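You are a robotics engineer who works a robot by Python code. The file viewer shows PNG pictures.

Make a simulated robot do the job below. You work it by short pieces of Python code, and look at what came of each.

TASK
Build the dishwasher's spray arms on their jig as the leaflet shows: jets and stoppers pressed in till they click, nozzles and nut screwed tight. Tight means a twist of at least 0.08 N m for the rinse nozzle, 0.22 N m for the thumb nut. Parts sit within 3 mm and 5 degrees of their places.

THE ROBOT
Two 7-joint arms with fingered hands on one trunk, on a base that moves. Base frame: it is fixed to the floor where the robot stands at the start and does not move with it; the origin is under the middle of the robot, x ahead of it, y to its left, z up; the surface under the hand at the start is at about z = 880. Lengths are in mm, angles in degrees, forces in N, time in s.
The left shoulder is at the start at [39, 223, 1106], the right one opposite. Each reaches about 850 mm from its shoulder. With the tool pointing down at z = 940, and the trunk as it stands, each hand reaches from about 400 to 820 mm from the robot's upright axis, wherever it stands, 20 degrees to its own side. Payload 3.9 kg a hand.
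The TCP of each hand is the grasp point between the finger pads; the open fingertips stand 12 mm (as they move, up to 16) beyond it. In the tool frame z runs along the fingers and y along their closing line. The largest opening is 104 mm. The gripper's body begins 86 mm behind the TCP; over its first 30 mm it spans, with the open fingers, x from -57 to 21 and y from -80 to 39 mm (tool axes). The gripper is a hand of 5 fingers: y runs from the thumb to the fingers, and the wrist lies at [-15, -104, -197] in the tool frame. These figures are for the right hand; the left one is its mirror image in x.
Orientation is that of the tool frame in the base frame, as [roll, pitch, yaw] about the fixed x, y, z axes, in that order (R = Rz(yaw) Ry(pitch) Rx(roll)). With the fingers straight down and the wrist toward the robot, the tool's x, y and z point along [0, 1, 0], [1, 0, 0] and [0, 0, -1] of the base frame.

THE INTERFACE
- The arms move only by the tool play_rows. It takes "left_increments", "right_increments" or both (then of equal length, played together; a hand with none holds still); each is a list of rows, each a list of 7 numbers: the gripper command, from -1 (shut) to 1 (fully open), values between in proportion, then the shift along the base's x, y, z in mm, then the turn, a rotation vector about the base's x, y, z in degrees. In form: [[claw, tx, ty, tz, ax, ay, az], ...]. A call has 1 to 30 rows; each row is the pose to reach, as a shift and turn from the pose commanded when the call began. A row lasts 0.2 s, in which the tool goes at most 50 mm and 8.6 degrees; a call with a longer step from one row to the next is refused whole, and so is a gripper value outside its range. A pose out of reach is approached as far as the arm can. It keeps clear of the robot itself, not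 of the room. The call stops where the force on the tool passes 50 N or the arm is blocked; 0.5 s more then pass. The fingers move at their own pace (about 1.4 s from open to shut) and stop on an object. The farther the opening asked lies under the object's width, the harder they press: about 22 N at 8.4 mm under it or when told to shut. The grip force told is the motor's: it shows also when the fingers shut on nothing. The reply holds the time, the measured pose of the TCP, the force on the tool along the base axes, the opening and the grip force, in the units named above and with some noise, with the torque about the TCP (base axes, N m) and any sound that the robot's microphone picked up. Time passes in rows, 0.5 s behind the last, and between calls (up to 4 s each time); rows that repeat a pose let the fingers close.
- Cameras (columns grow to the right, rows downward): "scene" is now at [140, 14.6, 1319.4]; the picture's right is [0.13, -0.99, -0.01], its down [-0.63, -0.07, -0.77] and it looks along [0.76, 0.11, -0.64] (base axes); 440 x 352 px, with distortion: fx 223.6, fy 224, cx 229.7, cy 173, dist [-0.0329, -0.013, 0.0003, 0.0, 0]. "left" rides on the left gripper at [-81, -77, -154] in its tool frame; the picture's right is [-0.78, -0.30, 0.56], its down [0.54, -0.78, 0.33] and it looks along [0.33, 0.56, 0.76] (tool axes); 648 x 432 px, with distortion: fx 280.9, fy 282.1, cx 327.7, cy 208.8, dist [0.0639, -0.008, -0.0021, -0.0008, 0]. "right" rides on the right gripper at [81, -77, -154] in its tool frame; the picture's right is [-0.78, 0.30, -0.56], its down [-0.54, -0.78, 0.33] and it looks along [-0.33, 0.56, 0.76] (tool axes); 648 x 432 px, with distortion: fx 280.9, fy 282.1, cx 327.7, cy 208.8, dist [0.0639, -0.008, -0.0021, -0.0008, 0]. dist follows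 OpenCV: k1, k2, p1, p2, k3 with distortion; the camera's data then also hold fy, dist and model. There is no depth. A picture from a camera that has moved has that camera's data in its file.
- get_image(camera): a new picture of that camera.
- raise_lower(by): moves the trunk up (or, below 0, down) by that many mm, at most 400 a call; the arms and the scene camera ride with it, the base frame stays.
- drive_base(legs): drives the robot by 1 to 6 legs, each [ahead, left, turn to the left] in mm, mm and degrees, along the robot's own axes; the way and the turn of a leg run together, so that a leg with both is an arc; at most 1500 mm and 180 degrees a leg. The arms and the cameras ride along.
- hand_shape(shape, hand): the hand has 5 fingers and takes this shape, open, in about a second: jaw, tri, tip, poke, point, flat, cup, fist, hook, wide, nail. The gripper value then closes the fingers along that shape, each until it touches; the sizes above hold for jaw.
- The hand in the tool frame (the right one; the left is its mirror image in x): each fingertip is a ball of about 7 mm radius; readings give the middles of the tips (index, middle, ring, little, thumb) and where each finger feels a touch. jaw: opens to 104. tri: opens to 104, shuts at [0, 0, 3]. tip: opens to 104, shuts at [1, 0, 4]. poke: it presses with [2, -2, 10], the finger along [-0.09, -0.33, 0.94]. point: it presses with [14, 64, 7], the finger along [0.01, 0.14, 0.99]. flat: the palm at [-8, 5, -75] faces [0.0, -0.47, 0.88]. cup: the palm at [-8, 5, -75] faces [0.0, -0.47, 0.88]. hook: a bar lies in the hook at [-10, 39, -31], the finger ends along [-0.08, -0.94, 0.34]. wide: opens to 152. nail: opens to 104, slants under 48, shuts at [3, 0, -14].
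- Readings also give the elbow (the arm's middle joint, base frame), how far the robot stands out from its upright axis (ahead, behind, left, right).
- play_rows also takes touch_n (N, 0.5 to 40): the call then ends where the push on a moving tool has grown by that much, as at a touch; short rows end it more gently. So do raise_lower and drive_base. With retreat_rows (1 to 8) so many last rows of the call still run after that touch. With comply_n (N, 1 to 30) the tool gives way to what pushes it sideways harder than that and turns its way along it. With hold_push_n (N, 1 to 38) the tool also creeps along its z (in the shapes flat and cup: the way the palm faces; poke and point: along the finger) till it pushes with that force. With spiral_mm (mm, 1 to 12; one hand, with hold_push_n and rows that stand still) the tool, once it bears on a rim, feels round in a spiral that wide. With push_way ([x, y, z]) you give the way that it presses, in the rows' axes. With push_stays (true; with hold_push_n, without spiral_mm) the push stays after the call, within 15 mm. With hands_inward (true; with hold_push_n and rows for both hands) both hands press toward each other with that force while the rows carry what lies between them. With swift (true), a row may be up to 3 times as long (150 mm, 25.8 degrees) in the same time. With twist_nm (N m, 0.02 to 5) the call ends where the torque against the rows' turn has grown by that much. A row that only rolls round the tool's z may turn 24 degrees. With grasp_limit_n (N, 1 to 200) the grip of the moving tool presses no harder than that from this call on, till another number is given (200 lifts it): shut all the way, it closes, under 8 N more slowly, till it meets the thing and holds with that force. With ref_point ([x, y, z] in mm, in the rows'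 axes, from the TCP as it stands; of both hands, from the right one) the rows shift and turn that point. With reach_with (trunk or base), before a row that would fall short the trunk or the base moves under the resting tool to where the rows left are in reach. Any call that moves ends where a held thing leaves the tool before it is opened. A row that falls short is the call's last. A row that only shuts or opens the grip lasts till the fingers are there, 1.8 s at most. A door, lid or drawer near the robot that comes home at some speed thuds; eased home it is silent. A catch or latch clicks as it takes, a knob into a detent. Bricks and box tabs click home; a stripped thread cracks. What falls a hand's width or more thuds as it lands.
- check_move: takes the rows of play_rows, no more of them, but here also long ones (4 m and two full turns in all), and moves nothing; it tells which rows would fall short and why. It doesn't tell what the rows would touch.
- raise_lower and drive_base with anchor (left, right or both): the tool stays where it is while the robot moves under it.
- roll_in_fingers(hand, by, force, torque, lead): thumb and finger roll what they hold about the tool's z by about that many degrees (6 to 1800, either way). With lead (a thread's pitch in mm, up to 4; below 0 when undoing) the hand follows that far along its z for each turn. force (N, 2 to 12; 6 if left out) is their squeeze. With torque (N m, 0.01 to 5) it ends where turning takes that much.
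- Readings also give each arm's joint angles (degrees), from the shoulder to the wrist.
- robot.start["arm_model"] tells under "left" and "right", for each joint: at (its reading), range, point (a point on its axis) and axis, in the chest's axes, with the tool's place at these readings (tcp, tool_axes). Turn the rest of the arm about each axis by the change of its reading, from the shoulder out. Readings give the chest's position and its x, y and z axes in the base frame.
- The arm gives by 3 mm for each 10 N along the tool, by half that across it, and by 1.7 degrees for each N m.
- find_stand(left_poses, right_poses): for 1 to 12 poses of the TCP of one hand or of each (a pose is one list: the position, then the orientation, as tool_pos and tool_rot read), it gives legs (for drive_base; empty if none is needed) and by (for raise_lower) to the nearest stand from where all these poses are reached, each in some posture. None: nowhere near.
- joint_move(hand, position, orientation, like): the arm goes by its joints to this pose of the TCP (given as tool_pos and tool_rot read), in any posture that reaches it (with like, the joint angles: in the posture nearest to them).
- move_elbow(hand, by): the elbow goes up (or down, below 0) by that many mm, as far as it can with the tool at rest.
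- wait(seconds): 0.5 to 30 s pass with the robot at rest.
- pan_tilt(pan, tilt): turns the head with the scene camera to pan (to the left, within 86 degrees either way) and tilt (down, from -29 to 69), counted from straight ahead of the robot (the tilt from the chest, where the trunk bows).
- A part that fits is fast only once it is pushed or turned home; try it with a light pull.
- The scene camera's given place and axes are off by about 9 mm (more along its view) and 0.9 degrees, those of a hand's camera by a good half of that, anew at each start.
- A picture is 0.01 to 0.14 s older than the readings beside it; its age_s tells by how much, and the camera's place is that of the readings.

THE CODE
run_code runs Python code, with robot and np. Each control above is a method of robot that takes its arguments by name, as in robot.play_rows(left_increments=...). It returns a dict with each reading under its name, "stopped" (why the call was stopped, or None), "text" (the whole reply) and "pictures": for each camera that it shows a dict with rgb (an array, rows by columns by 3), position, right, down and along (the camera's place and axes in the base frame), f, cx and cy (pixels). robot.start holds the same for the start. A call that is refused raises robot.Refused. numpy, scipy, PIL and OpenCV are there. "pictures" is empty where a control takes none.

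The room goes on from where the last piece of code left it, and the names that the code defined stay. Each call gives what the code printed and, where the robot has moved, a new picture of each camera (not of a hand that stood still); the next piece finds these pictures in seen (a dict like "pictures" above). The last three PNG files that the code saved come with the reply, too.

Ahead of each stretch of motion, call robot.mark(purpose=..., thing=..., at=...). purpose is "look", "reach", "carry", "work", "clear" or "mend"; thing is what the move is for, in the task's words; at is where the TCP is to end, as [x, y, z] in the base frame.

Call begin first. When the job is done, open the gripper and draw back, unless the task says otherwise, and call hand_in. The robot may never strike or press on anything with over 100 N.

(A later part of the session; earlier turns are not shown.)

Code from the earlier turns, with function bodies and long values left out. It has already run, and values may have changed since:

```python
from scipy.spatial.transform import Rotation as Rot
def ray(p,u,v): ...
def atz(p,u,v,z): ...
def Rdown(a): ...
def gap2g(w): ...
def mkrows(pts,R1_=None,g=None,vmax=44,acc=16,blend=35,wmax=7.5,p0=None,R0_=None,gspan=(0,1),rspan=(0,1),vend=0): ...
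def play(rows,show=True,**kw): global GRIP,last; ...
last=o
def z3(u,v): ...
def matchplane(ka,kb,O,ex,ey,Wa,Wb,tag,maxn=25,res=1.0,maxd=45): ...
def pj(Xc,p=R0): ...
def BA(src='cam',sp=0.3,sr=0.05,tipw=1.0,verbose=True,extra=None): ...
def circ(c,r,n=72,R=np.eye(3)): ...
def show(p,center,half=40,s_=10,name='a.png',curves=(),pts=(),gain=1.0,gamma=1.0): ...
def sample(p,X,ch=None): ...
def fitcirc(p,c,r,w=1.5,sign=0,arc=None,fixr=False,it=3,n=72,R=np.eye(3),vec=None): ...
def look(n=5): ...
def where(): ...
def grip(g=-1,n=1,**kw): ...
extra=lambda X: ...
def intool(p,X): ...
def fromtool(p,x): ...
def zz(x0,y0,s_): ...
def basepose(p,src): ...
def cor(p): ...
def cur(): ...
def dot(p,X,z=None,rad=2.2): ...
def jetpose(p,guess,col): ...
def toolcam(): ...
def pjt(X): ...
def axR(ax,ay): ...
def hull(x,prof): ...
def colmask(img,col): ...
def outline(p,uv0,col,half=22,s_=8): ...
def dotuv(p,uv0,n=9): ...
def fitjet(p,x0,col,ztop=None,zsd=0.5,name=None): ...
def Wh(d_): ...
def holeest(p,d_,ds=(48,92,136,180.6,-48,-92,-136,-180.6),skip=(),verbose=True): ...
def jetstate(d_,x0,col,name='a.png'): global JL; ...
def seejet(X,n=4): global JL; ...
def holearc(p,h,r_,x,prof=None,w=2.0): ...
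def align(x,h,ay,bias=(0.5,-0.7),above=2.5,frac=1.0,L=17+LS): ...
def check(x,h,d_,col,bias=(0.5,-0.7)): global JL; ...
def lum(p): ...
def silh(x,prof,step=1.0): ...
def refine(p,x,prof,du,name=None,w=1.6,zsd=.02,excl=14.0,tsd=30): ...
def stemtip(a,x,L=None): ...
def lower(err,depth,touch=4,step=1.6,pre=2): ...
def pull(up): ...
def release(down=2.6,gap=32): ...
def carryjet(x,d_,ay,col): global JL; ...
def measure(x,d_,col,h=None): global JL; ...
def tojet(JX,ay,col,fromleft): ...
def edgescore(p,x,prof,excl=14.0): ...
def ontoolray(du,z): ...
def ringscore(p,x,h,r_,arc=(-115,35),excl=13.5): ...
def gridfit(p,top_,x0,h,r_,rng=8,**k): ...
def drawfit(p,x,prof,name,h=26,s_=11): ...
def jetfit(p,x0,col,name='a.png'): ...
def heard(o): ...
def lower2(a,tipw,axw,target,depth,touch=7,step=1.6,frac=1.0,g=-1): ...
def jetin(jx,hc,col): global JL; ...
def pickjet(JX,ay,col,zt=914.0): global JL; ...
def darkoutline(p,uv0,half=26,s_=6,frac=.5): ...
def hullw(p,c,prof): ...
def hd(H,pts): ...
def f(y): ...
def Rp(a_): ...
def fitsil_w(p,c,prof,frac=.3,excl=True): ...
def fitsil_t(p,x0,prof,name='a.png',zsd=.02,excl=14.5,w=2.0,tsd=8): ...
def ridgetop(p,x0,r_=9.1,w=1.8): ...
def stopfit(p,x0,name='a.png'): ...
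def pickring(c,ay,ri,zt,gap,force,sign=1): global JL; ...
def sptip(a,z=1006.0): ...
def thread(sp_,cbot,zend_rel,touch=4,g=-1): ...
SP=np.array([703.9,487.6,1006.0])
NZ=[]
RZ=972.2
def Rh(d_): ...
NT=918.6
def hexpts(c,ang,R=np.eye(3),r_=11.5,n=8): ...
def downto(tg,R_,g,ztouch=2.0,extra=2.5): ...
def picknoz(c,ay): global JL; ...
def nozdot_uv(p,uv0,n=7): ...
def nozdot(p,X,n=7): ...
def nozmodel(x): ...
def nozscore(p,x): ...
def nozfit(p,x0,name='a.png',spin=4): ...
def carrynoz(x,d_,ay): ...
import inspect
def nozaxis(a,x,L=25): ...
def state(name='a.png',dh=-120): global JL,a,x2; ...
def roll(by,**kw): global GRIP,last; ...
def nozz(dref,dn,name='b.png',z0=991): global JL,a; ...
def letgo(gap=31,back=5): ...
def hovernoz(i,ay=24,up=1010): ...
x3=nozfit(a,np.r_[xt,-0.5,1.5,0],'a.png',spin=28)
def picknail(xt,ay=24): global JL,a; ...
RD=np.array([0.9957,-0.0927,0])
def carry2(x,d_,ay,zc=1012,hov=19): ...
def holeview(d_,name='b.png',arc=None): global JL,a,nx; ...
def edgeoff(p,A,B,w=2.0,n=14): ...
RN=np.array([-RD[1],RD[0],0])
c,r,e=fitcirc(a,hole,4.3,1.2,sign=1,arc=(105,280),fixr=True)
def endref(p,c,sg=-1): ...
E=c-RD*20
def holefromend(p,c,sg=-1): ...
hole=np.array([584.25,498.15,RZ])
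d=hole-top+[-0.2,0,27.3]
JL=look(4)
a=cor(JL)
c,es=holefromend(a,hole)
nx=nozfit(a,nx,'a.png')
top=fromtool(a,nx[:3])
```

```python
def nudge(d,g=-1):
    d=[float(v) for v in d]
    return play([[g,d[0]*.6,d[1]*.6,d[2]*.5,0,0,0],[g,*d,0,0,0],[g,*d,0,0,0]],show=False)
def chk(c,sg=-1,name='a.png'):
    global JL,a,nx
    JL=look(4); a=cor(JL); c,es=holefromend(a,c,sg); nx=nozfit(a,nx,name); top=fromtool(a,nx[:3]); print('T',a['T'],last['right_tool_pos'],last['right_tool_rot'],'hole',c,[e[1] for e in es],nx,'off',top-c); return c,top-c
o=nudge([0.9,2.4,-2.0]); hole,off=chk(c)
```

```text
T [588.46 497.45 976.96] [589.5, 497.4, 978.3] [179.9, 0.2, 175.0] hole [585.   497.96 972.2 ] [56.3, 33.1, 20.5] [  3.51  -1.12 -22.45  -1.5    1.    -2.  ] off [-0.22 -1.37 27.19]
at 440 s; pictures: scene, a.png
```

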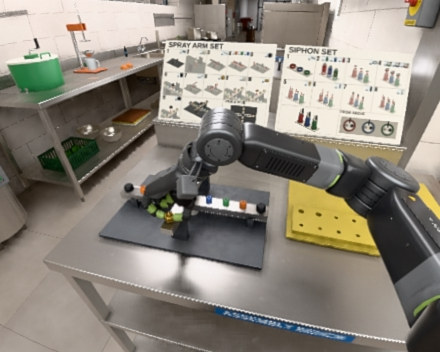

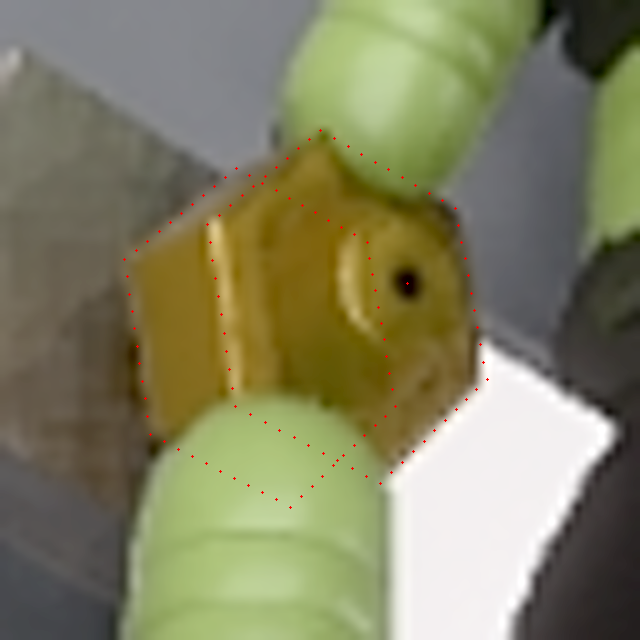

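```python
def insert(dx,dy,h,touch=3):
    rows=[[-1,dx,dy,-0.3,0,0,0]]; z=-0.3
    while z>-h: z-=1.5; rows.append([-1,dx,dy,z,0,0,0])
    return play([[float(v) for v in r] for r in rows],touch_n=touch)
o=insert(0,1.1,10); hole,off=chk(hole)
```

```text
time: 441.5 | tool_pos: [587.9, 498.4, 973.6] | tool_rot: [-180.0, 0.2, 175.0] | wrist_force: [0.0, -2.9, 0.3] | ft_torque: [0.03, 0.0, -0.03] | finger_gap: 15.3 | gripper_force: 10.4 | shape: nail | fingertips: [[3.7, 14.3, -13.6], [-8.2, -2.7, -57.6], [-25.2, -4.1, -65.2], [-37.4, -5.9, -70.8], [3.2, -16.3, -14.3]] | touch: [[1.5, 10.4, -9.7], -, -, -, [0.8, -10.1, -12.1]] | joint angles: [88.1, 36.9, -68.4, 108.2, 80.2, -72.2, 14.4] | elbow: [622.2, 109.7, 1076.2] | right joints allow a turn about the tool's z of: [180.0, -170.0] | stopped in row 5 (right hand): the force on the tool changed by as much as was asked; the commanded pose now lies on the row's line, as far along as the tool got
T [587.73 498.45 972.99] [587.9, 498.4, 973.6] [-180.0, 0.2, 175.0] hole [585.31 498.28 972.2 ] [68.7, 40.7, 5.6] [  3.68  -1.45 -22.45  -0.5    1.     0.  ] off [-1.43 -0.94 23.23]
at 442 s; pictures: scene, right, a.png
```

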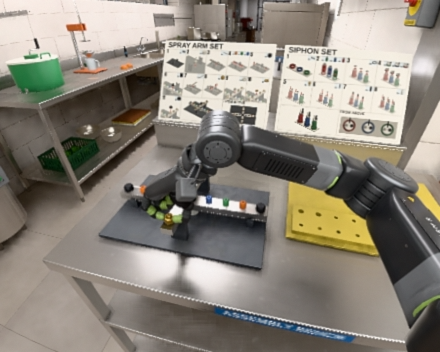

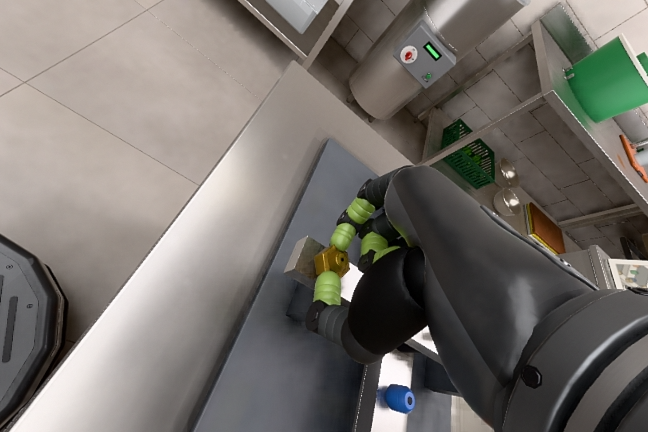

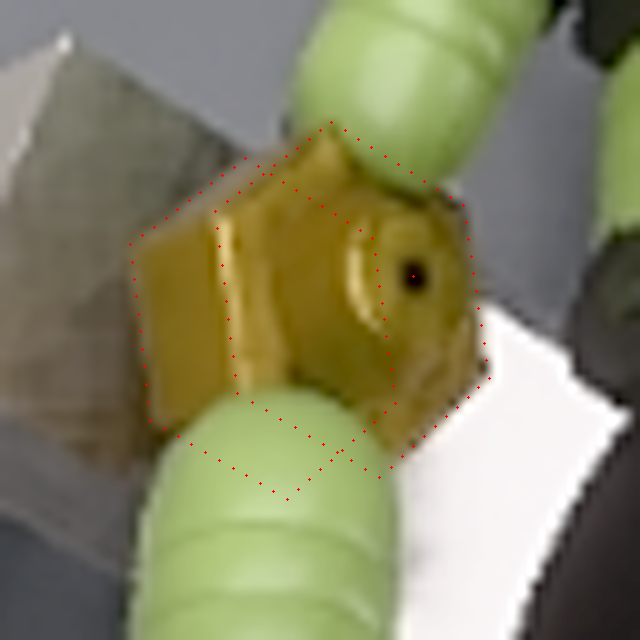

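```python
robot.mark(purpose='work',thing='rinse nozzle',at=[588,497.5,967])
o=play([[-1,0.2,-0.7,0,0,0,0]]+[[-1,0.3,-1.2,0,0,0,0]]*4,hold_push_n=3); hole,off=chk(hole)
```

```text
time: 442.7 | tool_pos: [587.9, 498.3, 973.4] | tool_rot: [180.0, 0.3, 175.2] | wrist_force: [-0.3, -0.3, 1.9] | mean force: [-2.02, -1.39, 3.29] | ft_torque: [0.02, -0.01, -0.01] | finger_gap: 15.4 | gripper_force: 9.9 | shape: nail | fingertips: [[2.8, 14.9, -13.8], [-8.2, -2.7, -57.6], [-25.2, -4.1, -65.2], [-37.4, -5.9, -70.8], [3.2, -16.3, -14.3]] | touch: [[-0.4, 10.1, -10.1], -, -, -, [1.4, -10.7, -12.2]] | joint angles: [88.0, 37.0, -68.3, 108.3, 80.2, -72.0, 14.2] | elbow: [621.1, 105.1, 1075.8] | right joints allow a turn about the tool's z of: [180.0, -170.0]
T [587.08 499.04 972.95] [587.9, 498.3, 973.4] [180.0, 0.3, 175.2] hole [584.62 498.97 972.2 ] [65.7, 40.2, 5.6] [  3.65  -1.39 -22.45  -0.5    0.5    0.  ] off [-1.4  -1.04 23.18]
at 443 s; pictures: scene, a.png
```

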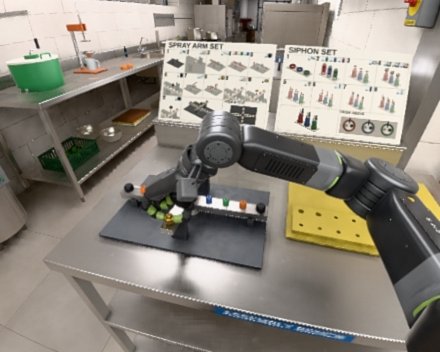

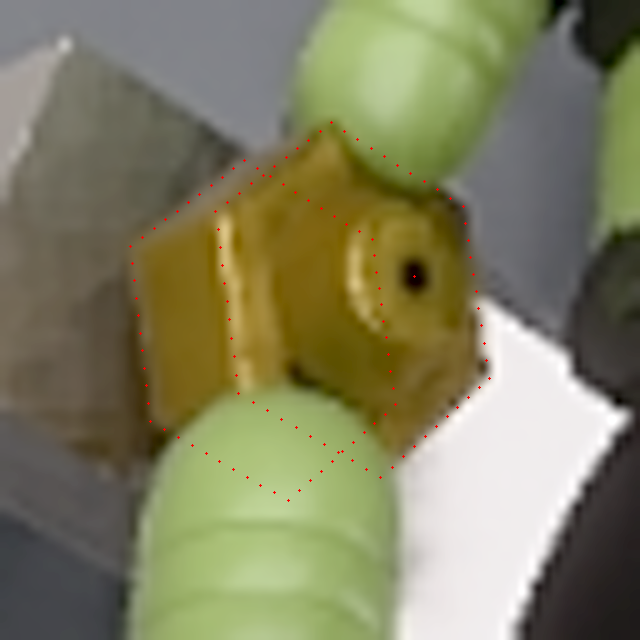

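```python
def nozh(c,sg=-1,name='a.png',z0=991):
    global JL,a,x3
    JL=look(4); a=cor(JL); ex,es=holefromend(a,c,sg)
    uv=nozdot(a,np.r_[ex[:2],z0],7); o_,d_=ray(a,*uv); s=(ex[:2]-o_[:2])@d_[:2]/(d_[:2]@d_[:2]); X=o_+s*d_
    xt=intool(a,X); x3=nozfit(a,np.r_[xt,-0.5,1.5,0],name,spin=28)
    print('T',a['T'],'hole',ex,[e[1] for e in es],'dot',X,'over seat',round(X[2]-RZ-17.5,2),x3); return ex,X
o=roll(720,force=7,torque=0.10,lead=1.5)
hole,X=nozh(hole)
```

```text
time: 482.6 | tool_pos: [588.7, 498.1, 969.1] | tool_rot: [-180.0, 0.2, 175.2] | wrist_force: [0.4, -0.4, 0.4] | ft_torque: [0.01, -0.01, -0.01] | finger_gap: 22.8 | gripper_force: 0.0 | shape: nail | fingertips: [[8.3, 19.1, -13.8], [-9.8, -3.2, -50.4], [-25.1, -5.2, -58.5], [-37.2, -7.2, -65.3], [-1.7, -18.5, -14.4]] | joint angles: [87.6, 37.1, -68.5, 108.3, 79.9, -71.8, 14.2] | elbow: [621.7, 104.4, 1074.0] | fingers rolled: 719.0 | strokes: 20
T [588.25 498.05 968.33] hole [582.93 497.29 972.2 ] [75.4, 46.8, 6.2] dot [582.83 497.42 989.48] over seat -0.22 [  5.26  -1.09 -21.17  -0.5    2.5  -16.  ]
at 483 s; pictures: scene, right, a.png
```

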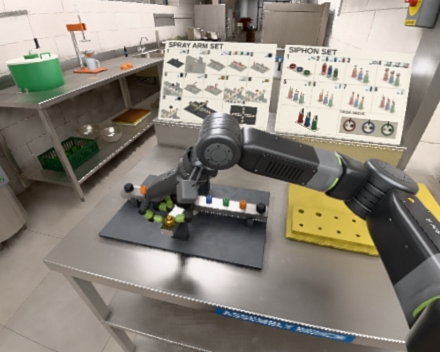

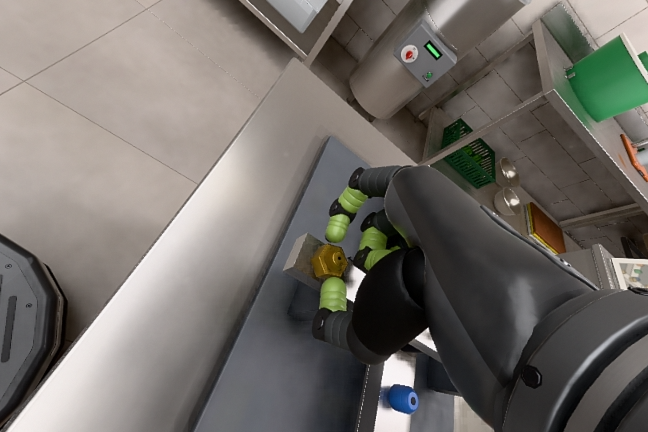

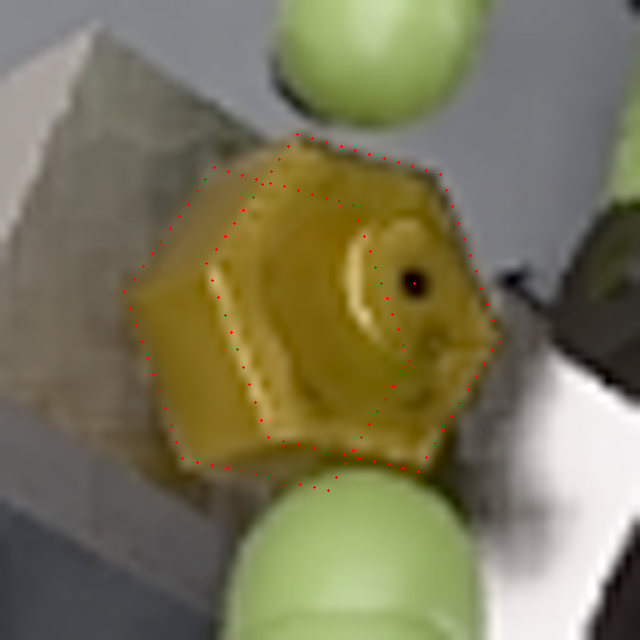

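```python
def tighten(x3,maxdeg=66,tw=0.12,force=14,dz=0.0):
    t,R=cur(); sp=float(x3[5]); 
    if sp>12: sp-=60
    turn=-sp; c=a['TR']@np.array([x3[0],x3[1],0]); R2=Rot.from_euler('z',turn,degrees=True).as_matrix()@a['TR']
    d=c-R2@np.array([2.8,-0.6,0]); d[2]=dz; n=max(2,int(np.ceil(abs(turn)/8))); rows=[]
    for i in range(1,n+1): rows.append([gap2g(24 if i<n else 21),*(d*i/n),0,0,turn*i/n])
    rows+=[[gap2g(18),*d,0,0,turn]]+[[-1,*d,0,0,turn]]*3
    o=play([[float(v) for v in r] for r in rows],grasp_limit_n=force)
    t,R=cur(); rp=R@np.array([2.8,-0.6,-12])
    return play([[-1,0,0,0,0,0,-3.0*i] for i in range(1,int(maxdeg/3)+1)],twist_nm=tw,ref_point=[float(v) for v in rp])
o=tighten(x3,dz=-0.5)
hole,X=nozh(hole)
```

```text
time: 485.0 | tool_pos: [587.1, 499.9, 969.3] | tool_rot: [179.6, 0.2, -169.0] | wrist_force: [1.7, -0.7, 1.4] | mean force: [1.23, -0.71, 0.16] | ft_torque: [0.02, 0.0, -0.02] | finger_gap: 16.8 | gripper_force: 14.5 | shape: nail | fingertips: [[5.0, 15.2, -14.0], [-8.9, -4.0, -56.7], [-25.2, -7.1, -62.7], [-35.5, -7.1, -68.0], [3.5, -14.7, -15.3]] | touch: [[0.9, 9.6, -9.1], -, -, -, [1.8, -10.1, -11.5]] | joint angles: [86.0, 35.9, -66.2, 102.8, 90.3, -72.1, -7.1] | elbow: [617.2, 109.5, 1070.2] | right joints allow a turn about the tool's z of: [200.0, -150.0]
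time: 490.1 | tool_pos: [585.0, 496.8, 969.4] | tool_rot: [180.0, -0.3, 125.4] | wrist_force: [-0.2, 0.6, 1.2] | ft_torque: [0.06, -0.06, 0.13] | finger_gap: 15.7 | gripper_force: 13.8 | shape: nail | fingertips: [[5.0, 15.2, -14.0], [-8.7, -1.5, -59.4], [-24.6, -3.8, -65.2], [-36.4, -6.8, -71.4], [3.5, -14.7, -15.3]] | touch: [[-0.1, 9.4, -9.1], -, -, -, [2.4, -10.0, -12.9]] | joint angles: [91.4, 29.2, -74.0, 116.4, 56.2, -95.8, 74.5] | elbow: [623.1, 149.9, 1092.4] | right joints allow a turn about the tool's z of: [130.0, -220.0]
T [584.73 496.53 968.89] hole [583.62 499.09 972.2 ] [82.7, 51.0, 9.0] dot [583.57 498.85 989.29] over seat -0.41 [  2.65   0.42 -20.39  -1.     1.5   -6.  ]
at 490 s; pictures: scene, right, a.png
```

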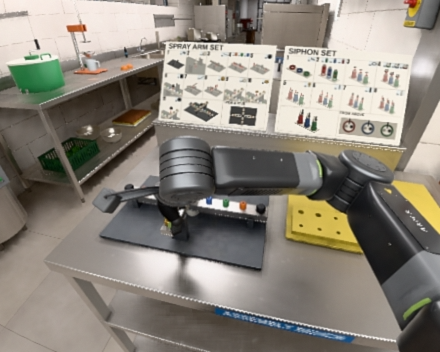

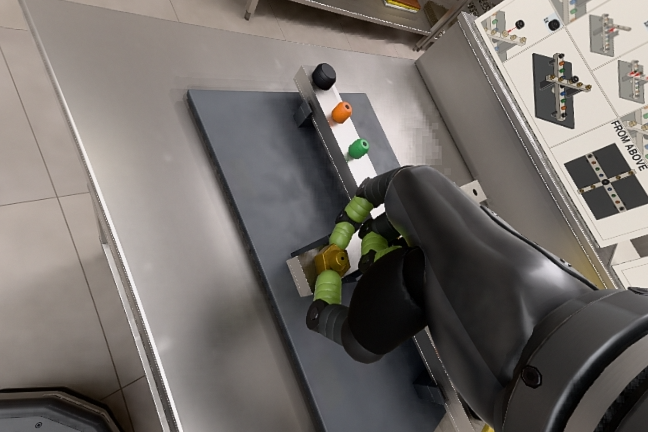

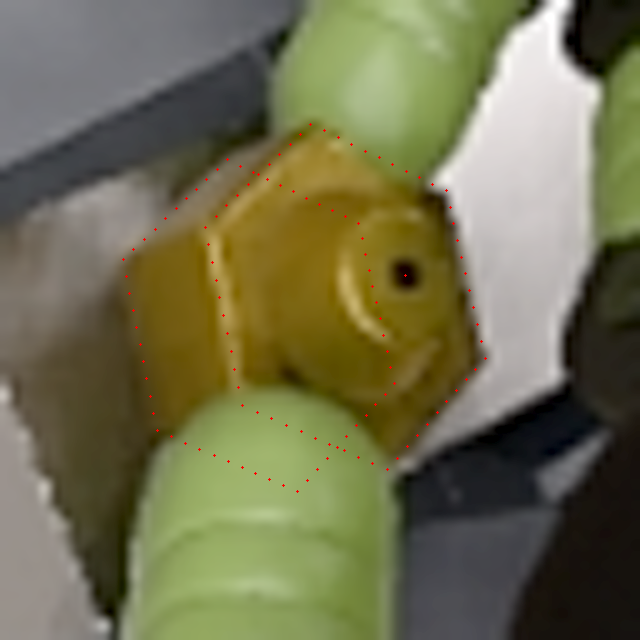

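```python
def tq(n=5):
    global last
    v=[]
    for i in range(n):
        o=robot.wait(seconds=0.5); last=o; v.append(o['right_ft_torque'])
    v=np.array(v); print('torque z',v[:,2],'mean',v.mean(0),'force',o.get('right_mean force'),o['right_fingertips'][0],o['right_fingertips'][4]); return v[:,2].mean()
tq(4)
```

```text
torque z [0.12 0.12 0.11 0.12] mean [ 0.07 -0.06  0.12] force [0.25, -0.69, 2.66] [5.0, 15.2, -14.0] [3.5, -14.7, -15.3]
at 492 s; pictures: scene
```

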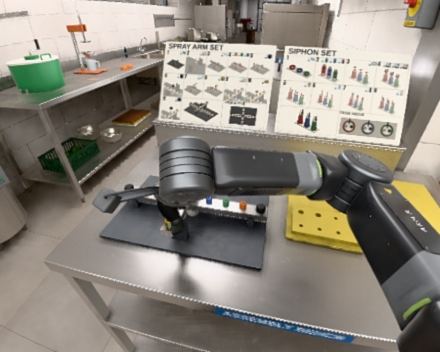

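```python
t,R=cur(); rp=R@np.array([2.8,-0.2,-12])
o=play([[-1,0,0,0,0,0,-2.0*i] for i in range(1,8)],twist_nm=0.035,ref_point=[float(v) for v in rp])
tq(3); hole,X=nozh(hole)
```

```text
time: 493.6 | tool_pos: [585.1, 496.7, 969.0] | tool_rot: [179.8, 0.3, 118.7] | wrist_force: [-0.5, -0.7, 0.1] | ft_torque: [-0.02, -0.01, 0.12] | finger_gap: 15.4 | gripper_force: 14.3 | shape: nail | fingertips: [[3.0, 15.0, -13.8], [-8.7, -1.5, -59.4], [-24.6, -3.8, -65.2], [-36.4, -6.8, -71.4], [3.1, -15.9, -15.4]] | touch: [[-0.6, 9.2, -9.4], -, -, -, [2.3, -9.7, -11.8]] | joint angles: [91.8, 26.8, -74.6, 115.7, 54.8, -100.8, 81.0] | elbow: [622.8, 162.9, 1092.3] | right joints allow a turn about the tool's z of: [130.0, -230.0] | stopped in row 5 (right hand): the torque grew by the amount asked; the commanded pose is now the measured one
torque z [0.09 0.09 0.08] mean [ 0.03 -0.    0.09] force [-0.58, -1.28, 0.0] [3.0, 15.0, -13.8] [3.1, -15.9, -15.4]
T [585.17 496.66 968.28] hole [584.18 500.23 972.2 ] [86.9, 32.7, 6.1] dot [583.84 499.19 989.34] over seat -0.36 [  2.75   0.14 -21.07  -0.5    1.5   -2.  ]
at 495 s; pictures: scene, right, a.png
```

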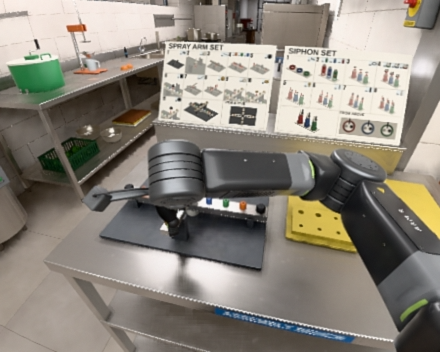

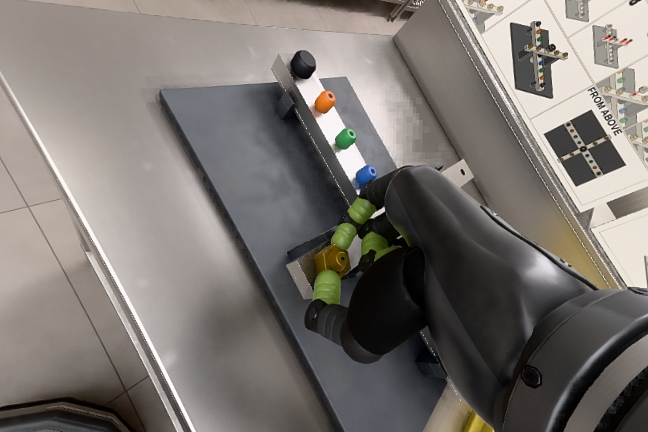

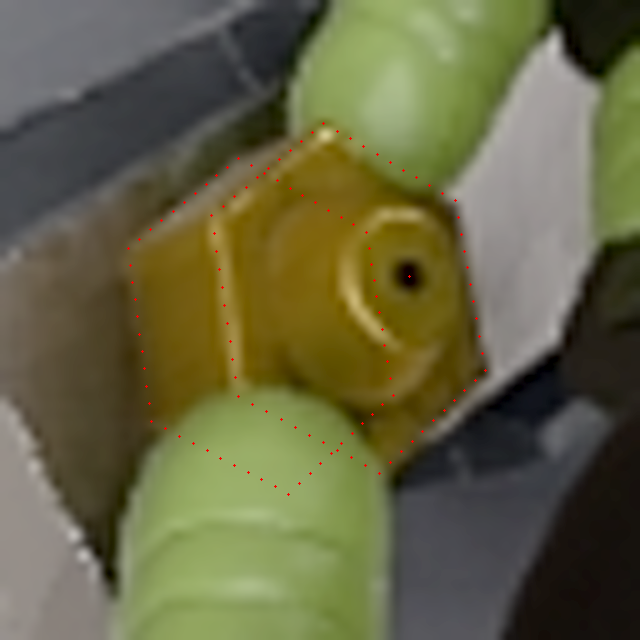

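```python
robot.mark(purpose='clear',thing='rinse nozzle',at=[585,497,1010])
letgo(back=3); print(last['right_ft_torque'],last['right_finger_gap'],last.get('right_touch'))
o=hovernoz(2)
JL=look(3); a=cor(JL); uv=nozdot(a,np.r_[NZ[2][:2],NT],8); Xn=atz(a,*uv,NT); xt=intool(a,Xn); print(a['T'],Xn,xt)
x3=nozfit(a,np.r_[xt,-0.5,1.5,0],'a.png',spin=28); print(x3)
```

```text
[-0.04, 0.0, 0.01] 22.8 None
time: 500.5 | tool_pos: [710.4, 16.3, 930.3] | tool_rot: [-179.8, -0.2, 114.1] | wrist_force: [0.6, 0.3, -0.2] | ft_torque: [-0.05, -0.01, -0.02] | finger_gap: 30.5 | gripper_force: 0.0 | shape: nail | fingertips: [[1.8, 22.3, -14.1], [-8.9, -3.3, -46.7], [-24.9, -7.0, -54.8], [-36.0, -8.1, -62.3], [2.4, -22.4, -15.2]] | joint angles: [82.3, 111.9, -77.7, 115.7, 87.3, -51.7, 12.2] | elbow: [357.9, -190.4, 1136.7] | right joints allow a turn about the tool's z of: [90.0, -120.0]
[710.22  16.57 929.69] [708.8   17.96 918.6 ] [ 1.83 -0.7  11.1 ]
[ 1.83 -0.7  11.1  -1.    1.    2.  ]
at 500 s; pictures: scene, right, a.png
```

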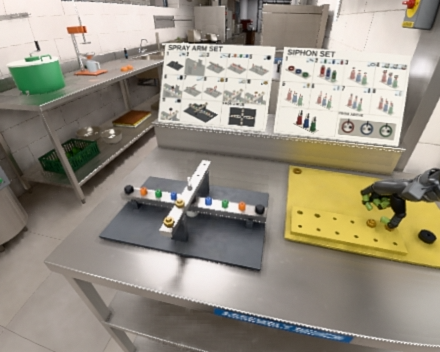

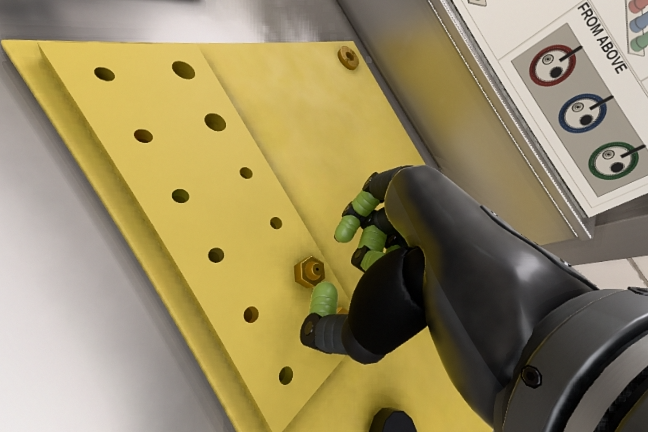

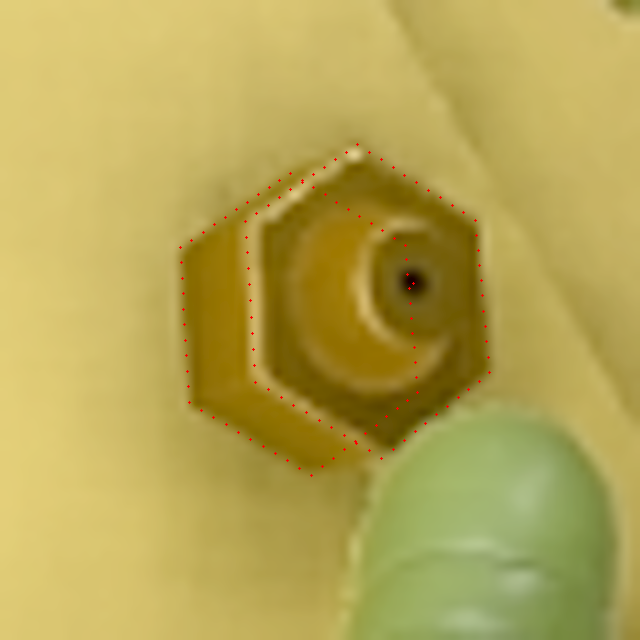

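```python
nx=picknail(xt)
for d_ in (120,62):
  for ay in (85,70,55):
    h=Rh(d_); tg=np.r_[h[:2]-(Rdown(ay)@[2.8,-0.8,0])[:2],968]
    t,R=cur(); rv=Rot.from_matrix(Rdown(ay)@R.T).as_rotvec(degrees=True)
    r=robot.check_move(right_increments=[[-1,0,0,120.,0,0,0],[-1,*map(float,tg-t+[0,0,60]),*map(float,rv)],[-1,*map(float,tg-t),*map(float,rv)]]); print(d_,ay,r['text'][:300])
```

```text
time: 503.2 | tool_pos: [711.7, 14.9, 894.3] | tool_rot: [-179.8, -0.2, 114.1] | wrist_force: [0.0, -0.8, 0.9] | ft_torque: [0.03, 0.01, 0.01] | finger_gap: 30.8 | gripper_force: 0.1 | shape: nail | fingertips: [[1.8, 22.3, -14.1], [-8.9, -3.3, -46.7], [-24.9, -7.0, -54.8], [-36.0, -8.1, -62.3], [2.4, -22.4, -15.2]] | touch: [[6.7, 19.6, -7.2], -, -, -, -] | joint angles: [79.9, 111.3, -82.6, 115.2, 84.2, -44.8, 13.3] | elbow: [364.2, -188.7, 1141.8] | right joints allow a turn about the tool's z of: [100.0, -180.0] | stopped in row 11 (right hand): the force on the tool changed by as much as was asked; the commanded pose now lies on the row's line, as far along as the tool got
down [712.63  14.91 894.65] [709.02  17.52 918.6 ] [  3.94  -2.27 -23.94]
time: 505.4 | tool_pos: [710.4, 16.6, 896.2] | tool_rot: [-179.9, -0.2, 114.1] | wrist_force: [0.1, -0.1, 1.0] | mean force: [-0.26, -0.22, 1.23] | ft_torque: [-0.01, -0.01, -0.02] | finger_gap: 15.4 | gripper_force: 10.0 | shape: nail | fingertips: [[2.7, 14.7, -14.6], [-9.0, -4.2, -55.9], [-24.7, -6.8, -63.1], [-35.7, -7.6, -68.3], [2.4, -16.7, -14.8]] | touch: [[-0.1, 10.2, -10.1], -, -, -, [0.8, -9.9, -12.3]] | joint angles: [79.8, 111.5, -82.5, 115.6, 84.0, -45.0, 13.6] | elbow: [364.6, -189.2, 1143.1] | right joints allow a turn about the tool's z of: [100.0, -180.0]
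held [710.09  16.67 895.74] [708.07  18.45 918.6 ] [  2.55  -1.13 -22.85]
[  2.55  -1.13 -22.85  -1.     2.     0.  ]
120 85 every row is in reach
right fingertips at the last pose, as now bent (base frame): [[825.0, 490.0, 981.0], [835.0, 470.0, 1023.0], [851.0, 466.0, 1030.0], [862.0, 465.0, 1036.0], [822.0, 459.0, 982.0]]
120 70 every row is in reach
right fingertips at the last pose, as now bent (base frame): [[829.0, 489.0, 981.0], [834.0, 467.0, 1023.0], [847.0, 459.0, 1030.0], [858.0, 455.0, 1036.0], [818.0, 460.0, 982.0]]
120 55 every row is in reach
right fingertips at the last pose, as now bent (base frame): [[833.0, 488.0, 981.0], [831.0, 465.0, 1023.0], [843.0, 454.0, 1030.0], [852.0, 447.0, 1036.0], [815.0, 462.0, 982.0]]
62 85 every row is in reach
right fingertips at the last pose, as now bent (base frame): [[767.0, 496.0, 981.0], [777.0, 476.0, 1023.0], [793.0, 471.0, 1030.0], [804.0, 470.0, 1036.0], [764.0, 465.0, 982.0]]
62 70 every row is in reach
right fingertips at the last pose, as now bent (base frame): [[771.0, 495.0, 981.0], [776.0, 473.0, 1023.0], [790.0, 465.0, 1030.0], [800.0, 461.0, 1036.0], [761.0, 466.0, 982.0]]
62 55 every row is in reach
right fingertips at the last pose, as now bent (base frame): [[775.0, 493.0, 981.0], [774.0, 471.0, 1023.0], [785.0, 459.0, 1030.0], [794.0, 453.0, 1036.0], [757.0, 468.0, 982.0]]
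at 505 s; pictures: scene, right, a.png
```

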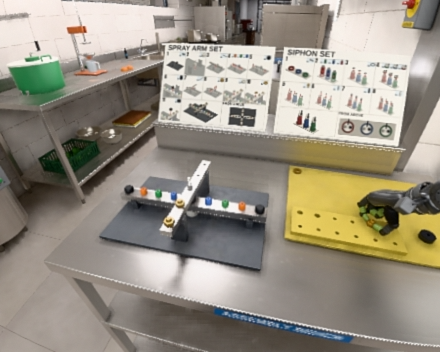

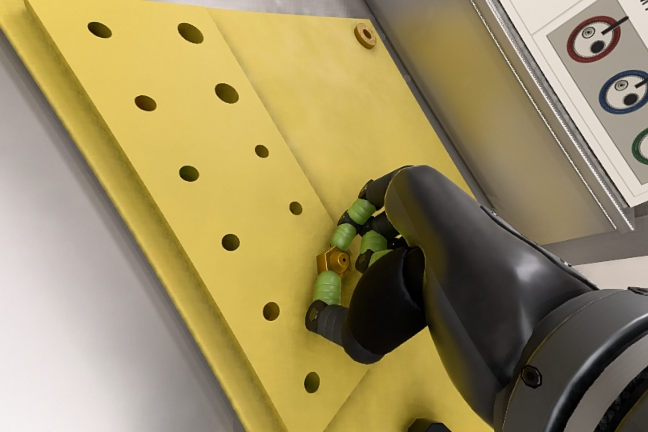

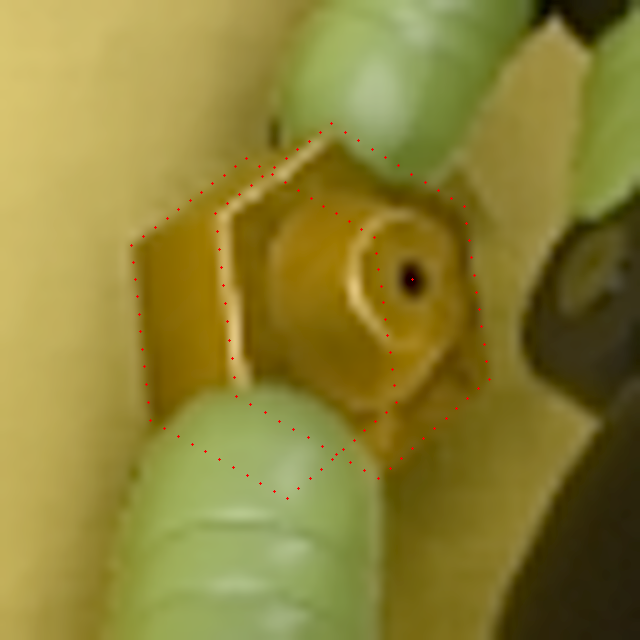

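```python
RD=np.array([583.9-703.9,499.0-487.3,0]); RD=-RD/np.linalg.norm(RD); RN=np.array([-RD[1],RD[0],0]); print(RD,Rh(120))
o=carry2(nx,120,85,hov=22)
hole=holeview(120)
cr=fitcirc(a,hole-RD*58,4.3,2.5,sign=1); print(cr, hole-cr[0], np.linalg.norm(hole-cr[0]))
```

```text
[ 1.  -0.1 -0. ] [823.33 475.66 972.2 ]
time: 510.2 | tool_pos: [825.8, 473.9, 988.4] | tool_rot: [-180.0, 0.5, 174.7] | wrist_force: [0.1, 0.2, -0.4] | ft_torque: [0.0, 0.0, -0.01] | finger_gap: 15.4 | gripper_force: 10.2 | shape: nail | fingertips: [[2.7, 14.7, -14.6], [-8.1, -2.0, -59.7], [-24.4, -5.5, -65.5], [-36.5, -4.6, -70.5], [2.4, -16.7, -14.8]] | touch: [[1.8, 9.9, -11.0], -, -, -, [1.1, -9.8, -11.4]] | joint angles: [92.0, 26.6, -62.4, 48.9, 91.3, -76.9, -36.1] | elbow: [620.5, 165.8, 1103.6] | right joints allow a turn about the tool's z of: [140.0, -20.0]
T [825.37 473.78 987.8 ] hole [822.06 475.12 972.2 ] 4.31 0.093 nx [  2.38  -0.93 -22.85  -1.5    0.     0.  ] top [ 822.74  473.1  1010.63] off [ 0.67 -2.02 38.43]
(array([764.2 , 480.83, 972.2 ]), 4.28, 0.079) [57.86 -5.72  0.  ] 58.14571803764764
at 510 s; pictures: scene, right, a.png, b.png
```

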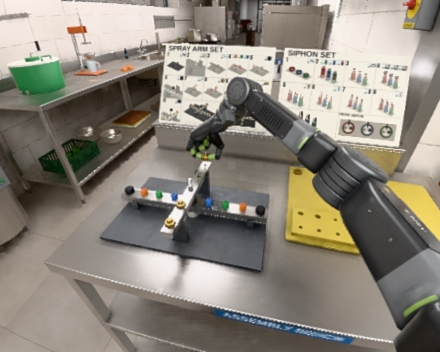

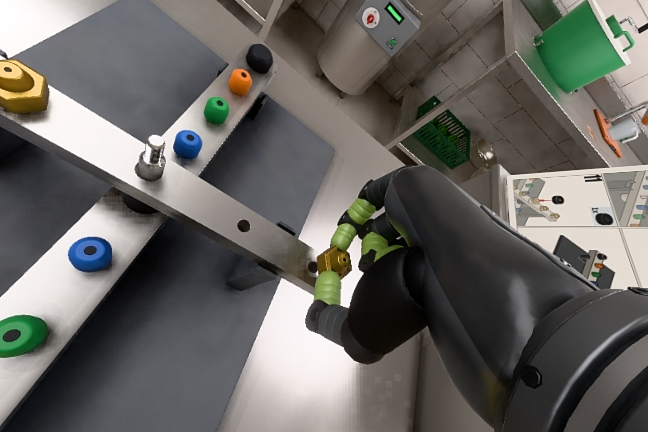

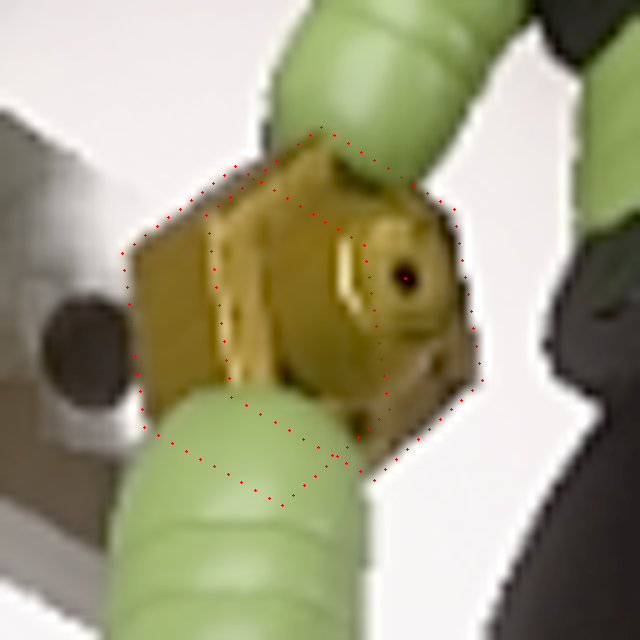

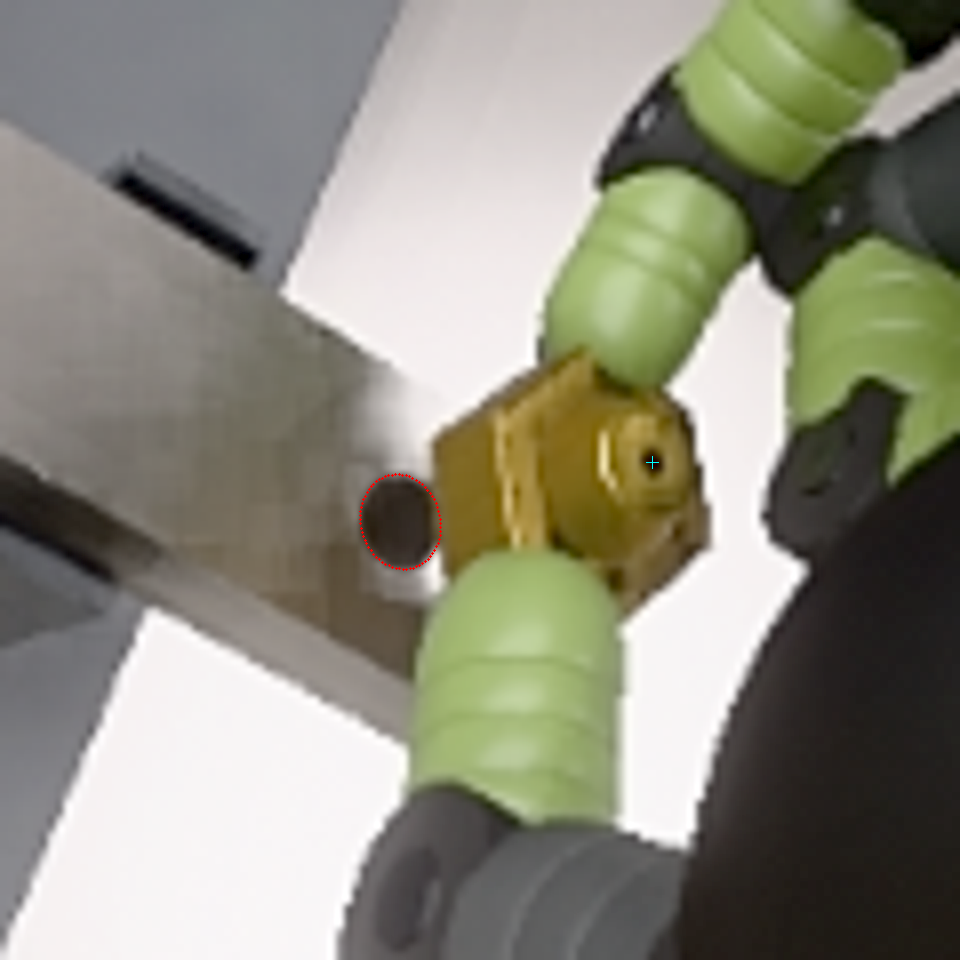

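```python
DV_=hole-cr[0]; REF=cr[0]
def holefromref(p):
    global REF
    c,r,e=fitcirc(p,REF,4.3,2.5,sign=1); c,r,e=fitcirc(p,c,4.3,1.0,sign=1); REF=c
    u=c-np.r_[SP[:2],RZ]+[1.0,0,0]; 
    return c+DV_,[(0,r),(0,e)]
_hfe=holefromend
holefromend=lambda p,c,sg=-1: holefromref(p)
d=np.array([-0.7,1.3,-11.0])
o=play([[-1,*[float(v) for v in d*np.array([min(1,f*1.5),min(1,f*1.5),f])],0,0,0] for f in (.4,.8,1,1)],show=False)
hole,off=chk(hole)
```

```text
T [824.7  475.73 976.49] [825.2, 475.5, 978.2] [-179.8, 0.4, 174.9] hole [821.28 474.71 972.2 ] [4.32, 0.075] [  2.39  -0.91 -22.85  -1.5    0.5    0.  ] off [ 0.8   0.4  27.12]
at 511 s; pictures: scene, right, a.png
```

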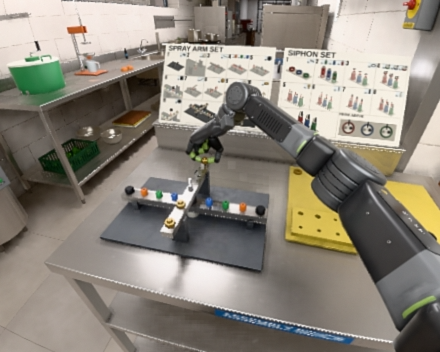

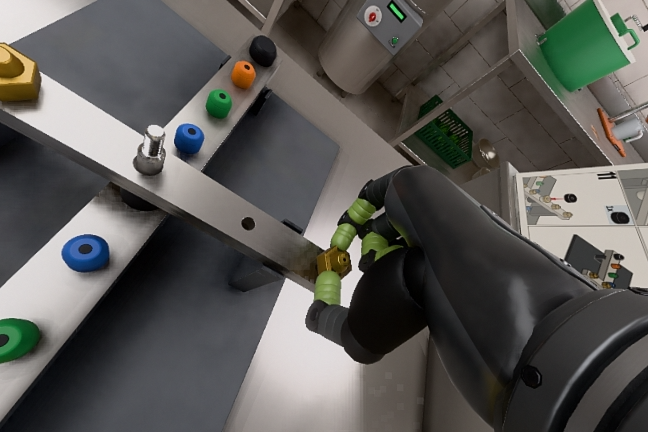

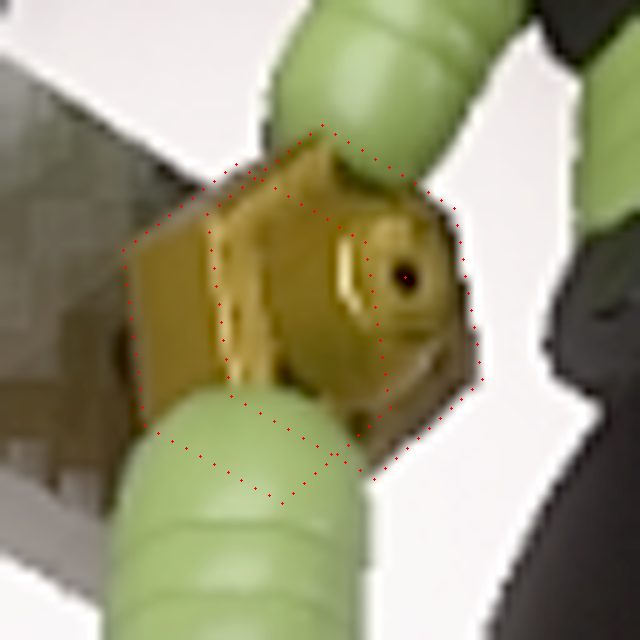

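```python
o=insert(-0.6,-0.1,10); hole,off=chk(hole)
def hgt():
    uv=pjt(nx[:3]); uv=np.ravel(uv); o_,d_=ray(a,*uv); s=(hole[:2]-o_[:2])@d_[:2]/(d_[:2]@d_[:2]); X=o_+s*d_; return X-hole
print(hgt())
```

```text
time: 512.9 | tool_pos: [824.6, 476.1, 971.9] | tool_rot: [-179.9, 0.4, 174.8] | wrist_force: [0.4, -0.6, 0.8] | ft_torque: [0.0, -0.02, 0.04] | finger_gap: 16.1 | gripper_force: 9.3 | shape: nail | fingertips: [[3.0, 15.1, -13.8], [-8.1, -2.0, -59.7], [-24.4, -5.5, -65.5], [-36.5, -4.6, -70.5], [2.4, -16.7, -14.8]] | touch: [[1.2, 10.8, -10.1], -, -, -, [0.7, -10.0, -13.5]] | joint angles: [92.0, 27.4, -65.5, 50.0, 93.5, -74.5, -36.0] | elbow: [625.1, 161.4, 1096.6] | right joints allow a turn about the tool's z of: [140.0, -20.0] | stopped in row 6 (right hand): the force on the tool changed by as much as was asked; the commanded pose now lies on the row's line, as far along as the tool got
T [824.12 476.28 971.67] [824.6, 476.1, 971.9] [-179.9, 0.4, 174.8] hole [822.37 475.88 972.2 ] [4.3, 0.092] [  2.42  -0.93 -22.85  -0.5    0.5   -2.  ] off [-0.91 -0.25 22.3 ]
[-0.22  0.28 21.22]
at 513 s; pictures: scene, right, a.png
```

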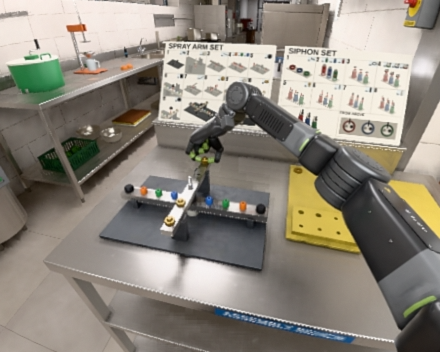

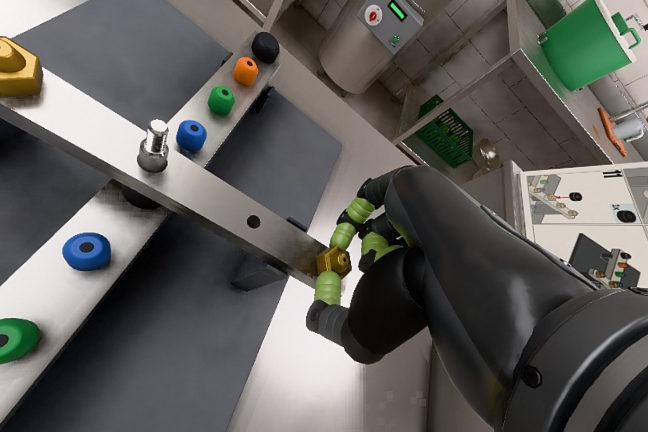

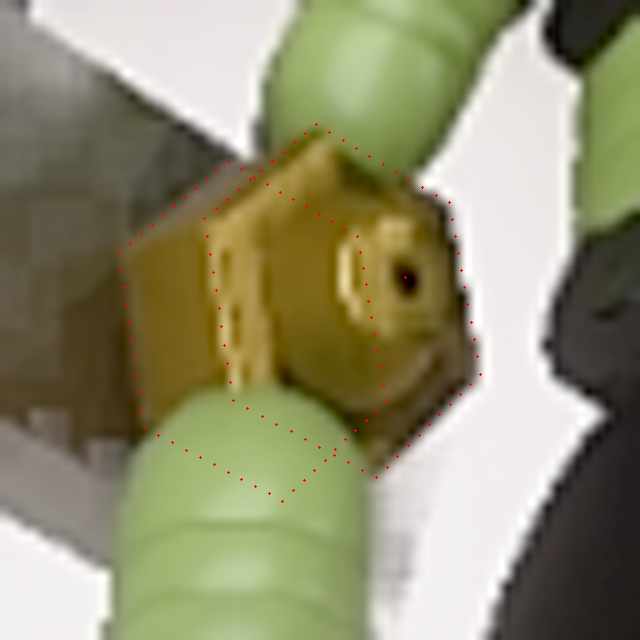

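```python
robot.mark(purpose='work',thing='rinse nozzle',at=[824.6,476,968])
o=roll(730,force=7,torque=0.10,lead=1.6)
hole,X=nozh(hole)
```

```text
time: 550.8 | tool_pos: [826.2, 475.1, 968.4] | tool_rot: [-179.9, 0.4, 174.8] | wrist_force: [-0.1, 0.5, -0.2] | ft_torque: [0.0, 0.03, -0.01] | finger_gap: 23.4 | gripper_force: 0.1 | shape: nail | fingertips: [[8.2, 19.0, -13.9], [-8.6, -2.9, -50.9], [-24.4, -5.8, -58.7], [-37.2, -7.2, -65.6], [-1.3, -17.7, -15.6]] | joint angles: [91.7, 27.4, -65.4, 50.1, 93.4, -74.3, -36.1] | elbow: [619.4, 158.5, 1096.5] | fingers rolled: 728.0 | strokes: 19
T [824.97 475.54 968.39] hole [823.62 476.44 972.2 ] [4.35, 0.099] dot [823.2  476.98 990.13] over seat 0.43 [  1.74   1.22 -21.76  -0.5    0.5  -12.  ]
at 551 s; pictures: scene, right, a.png
```

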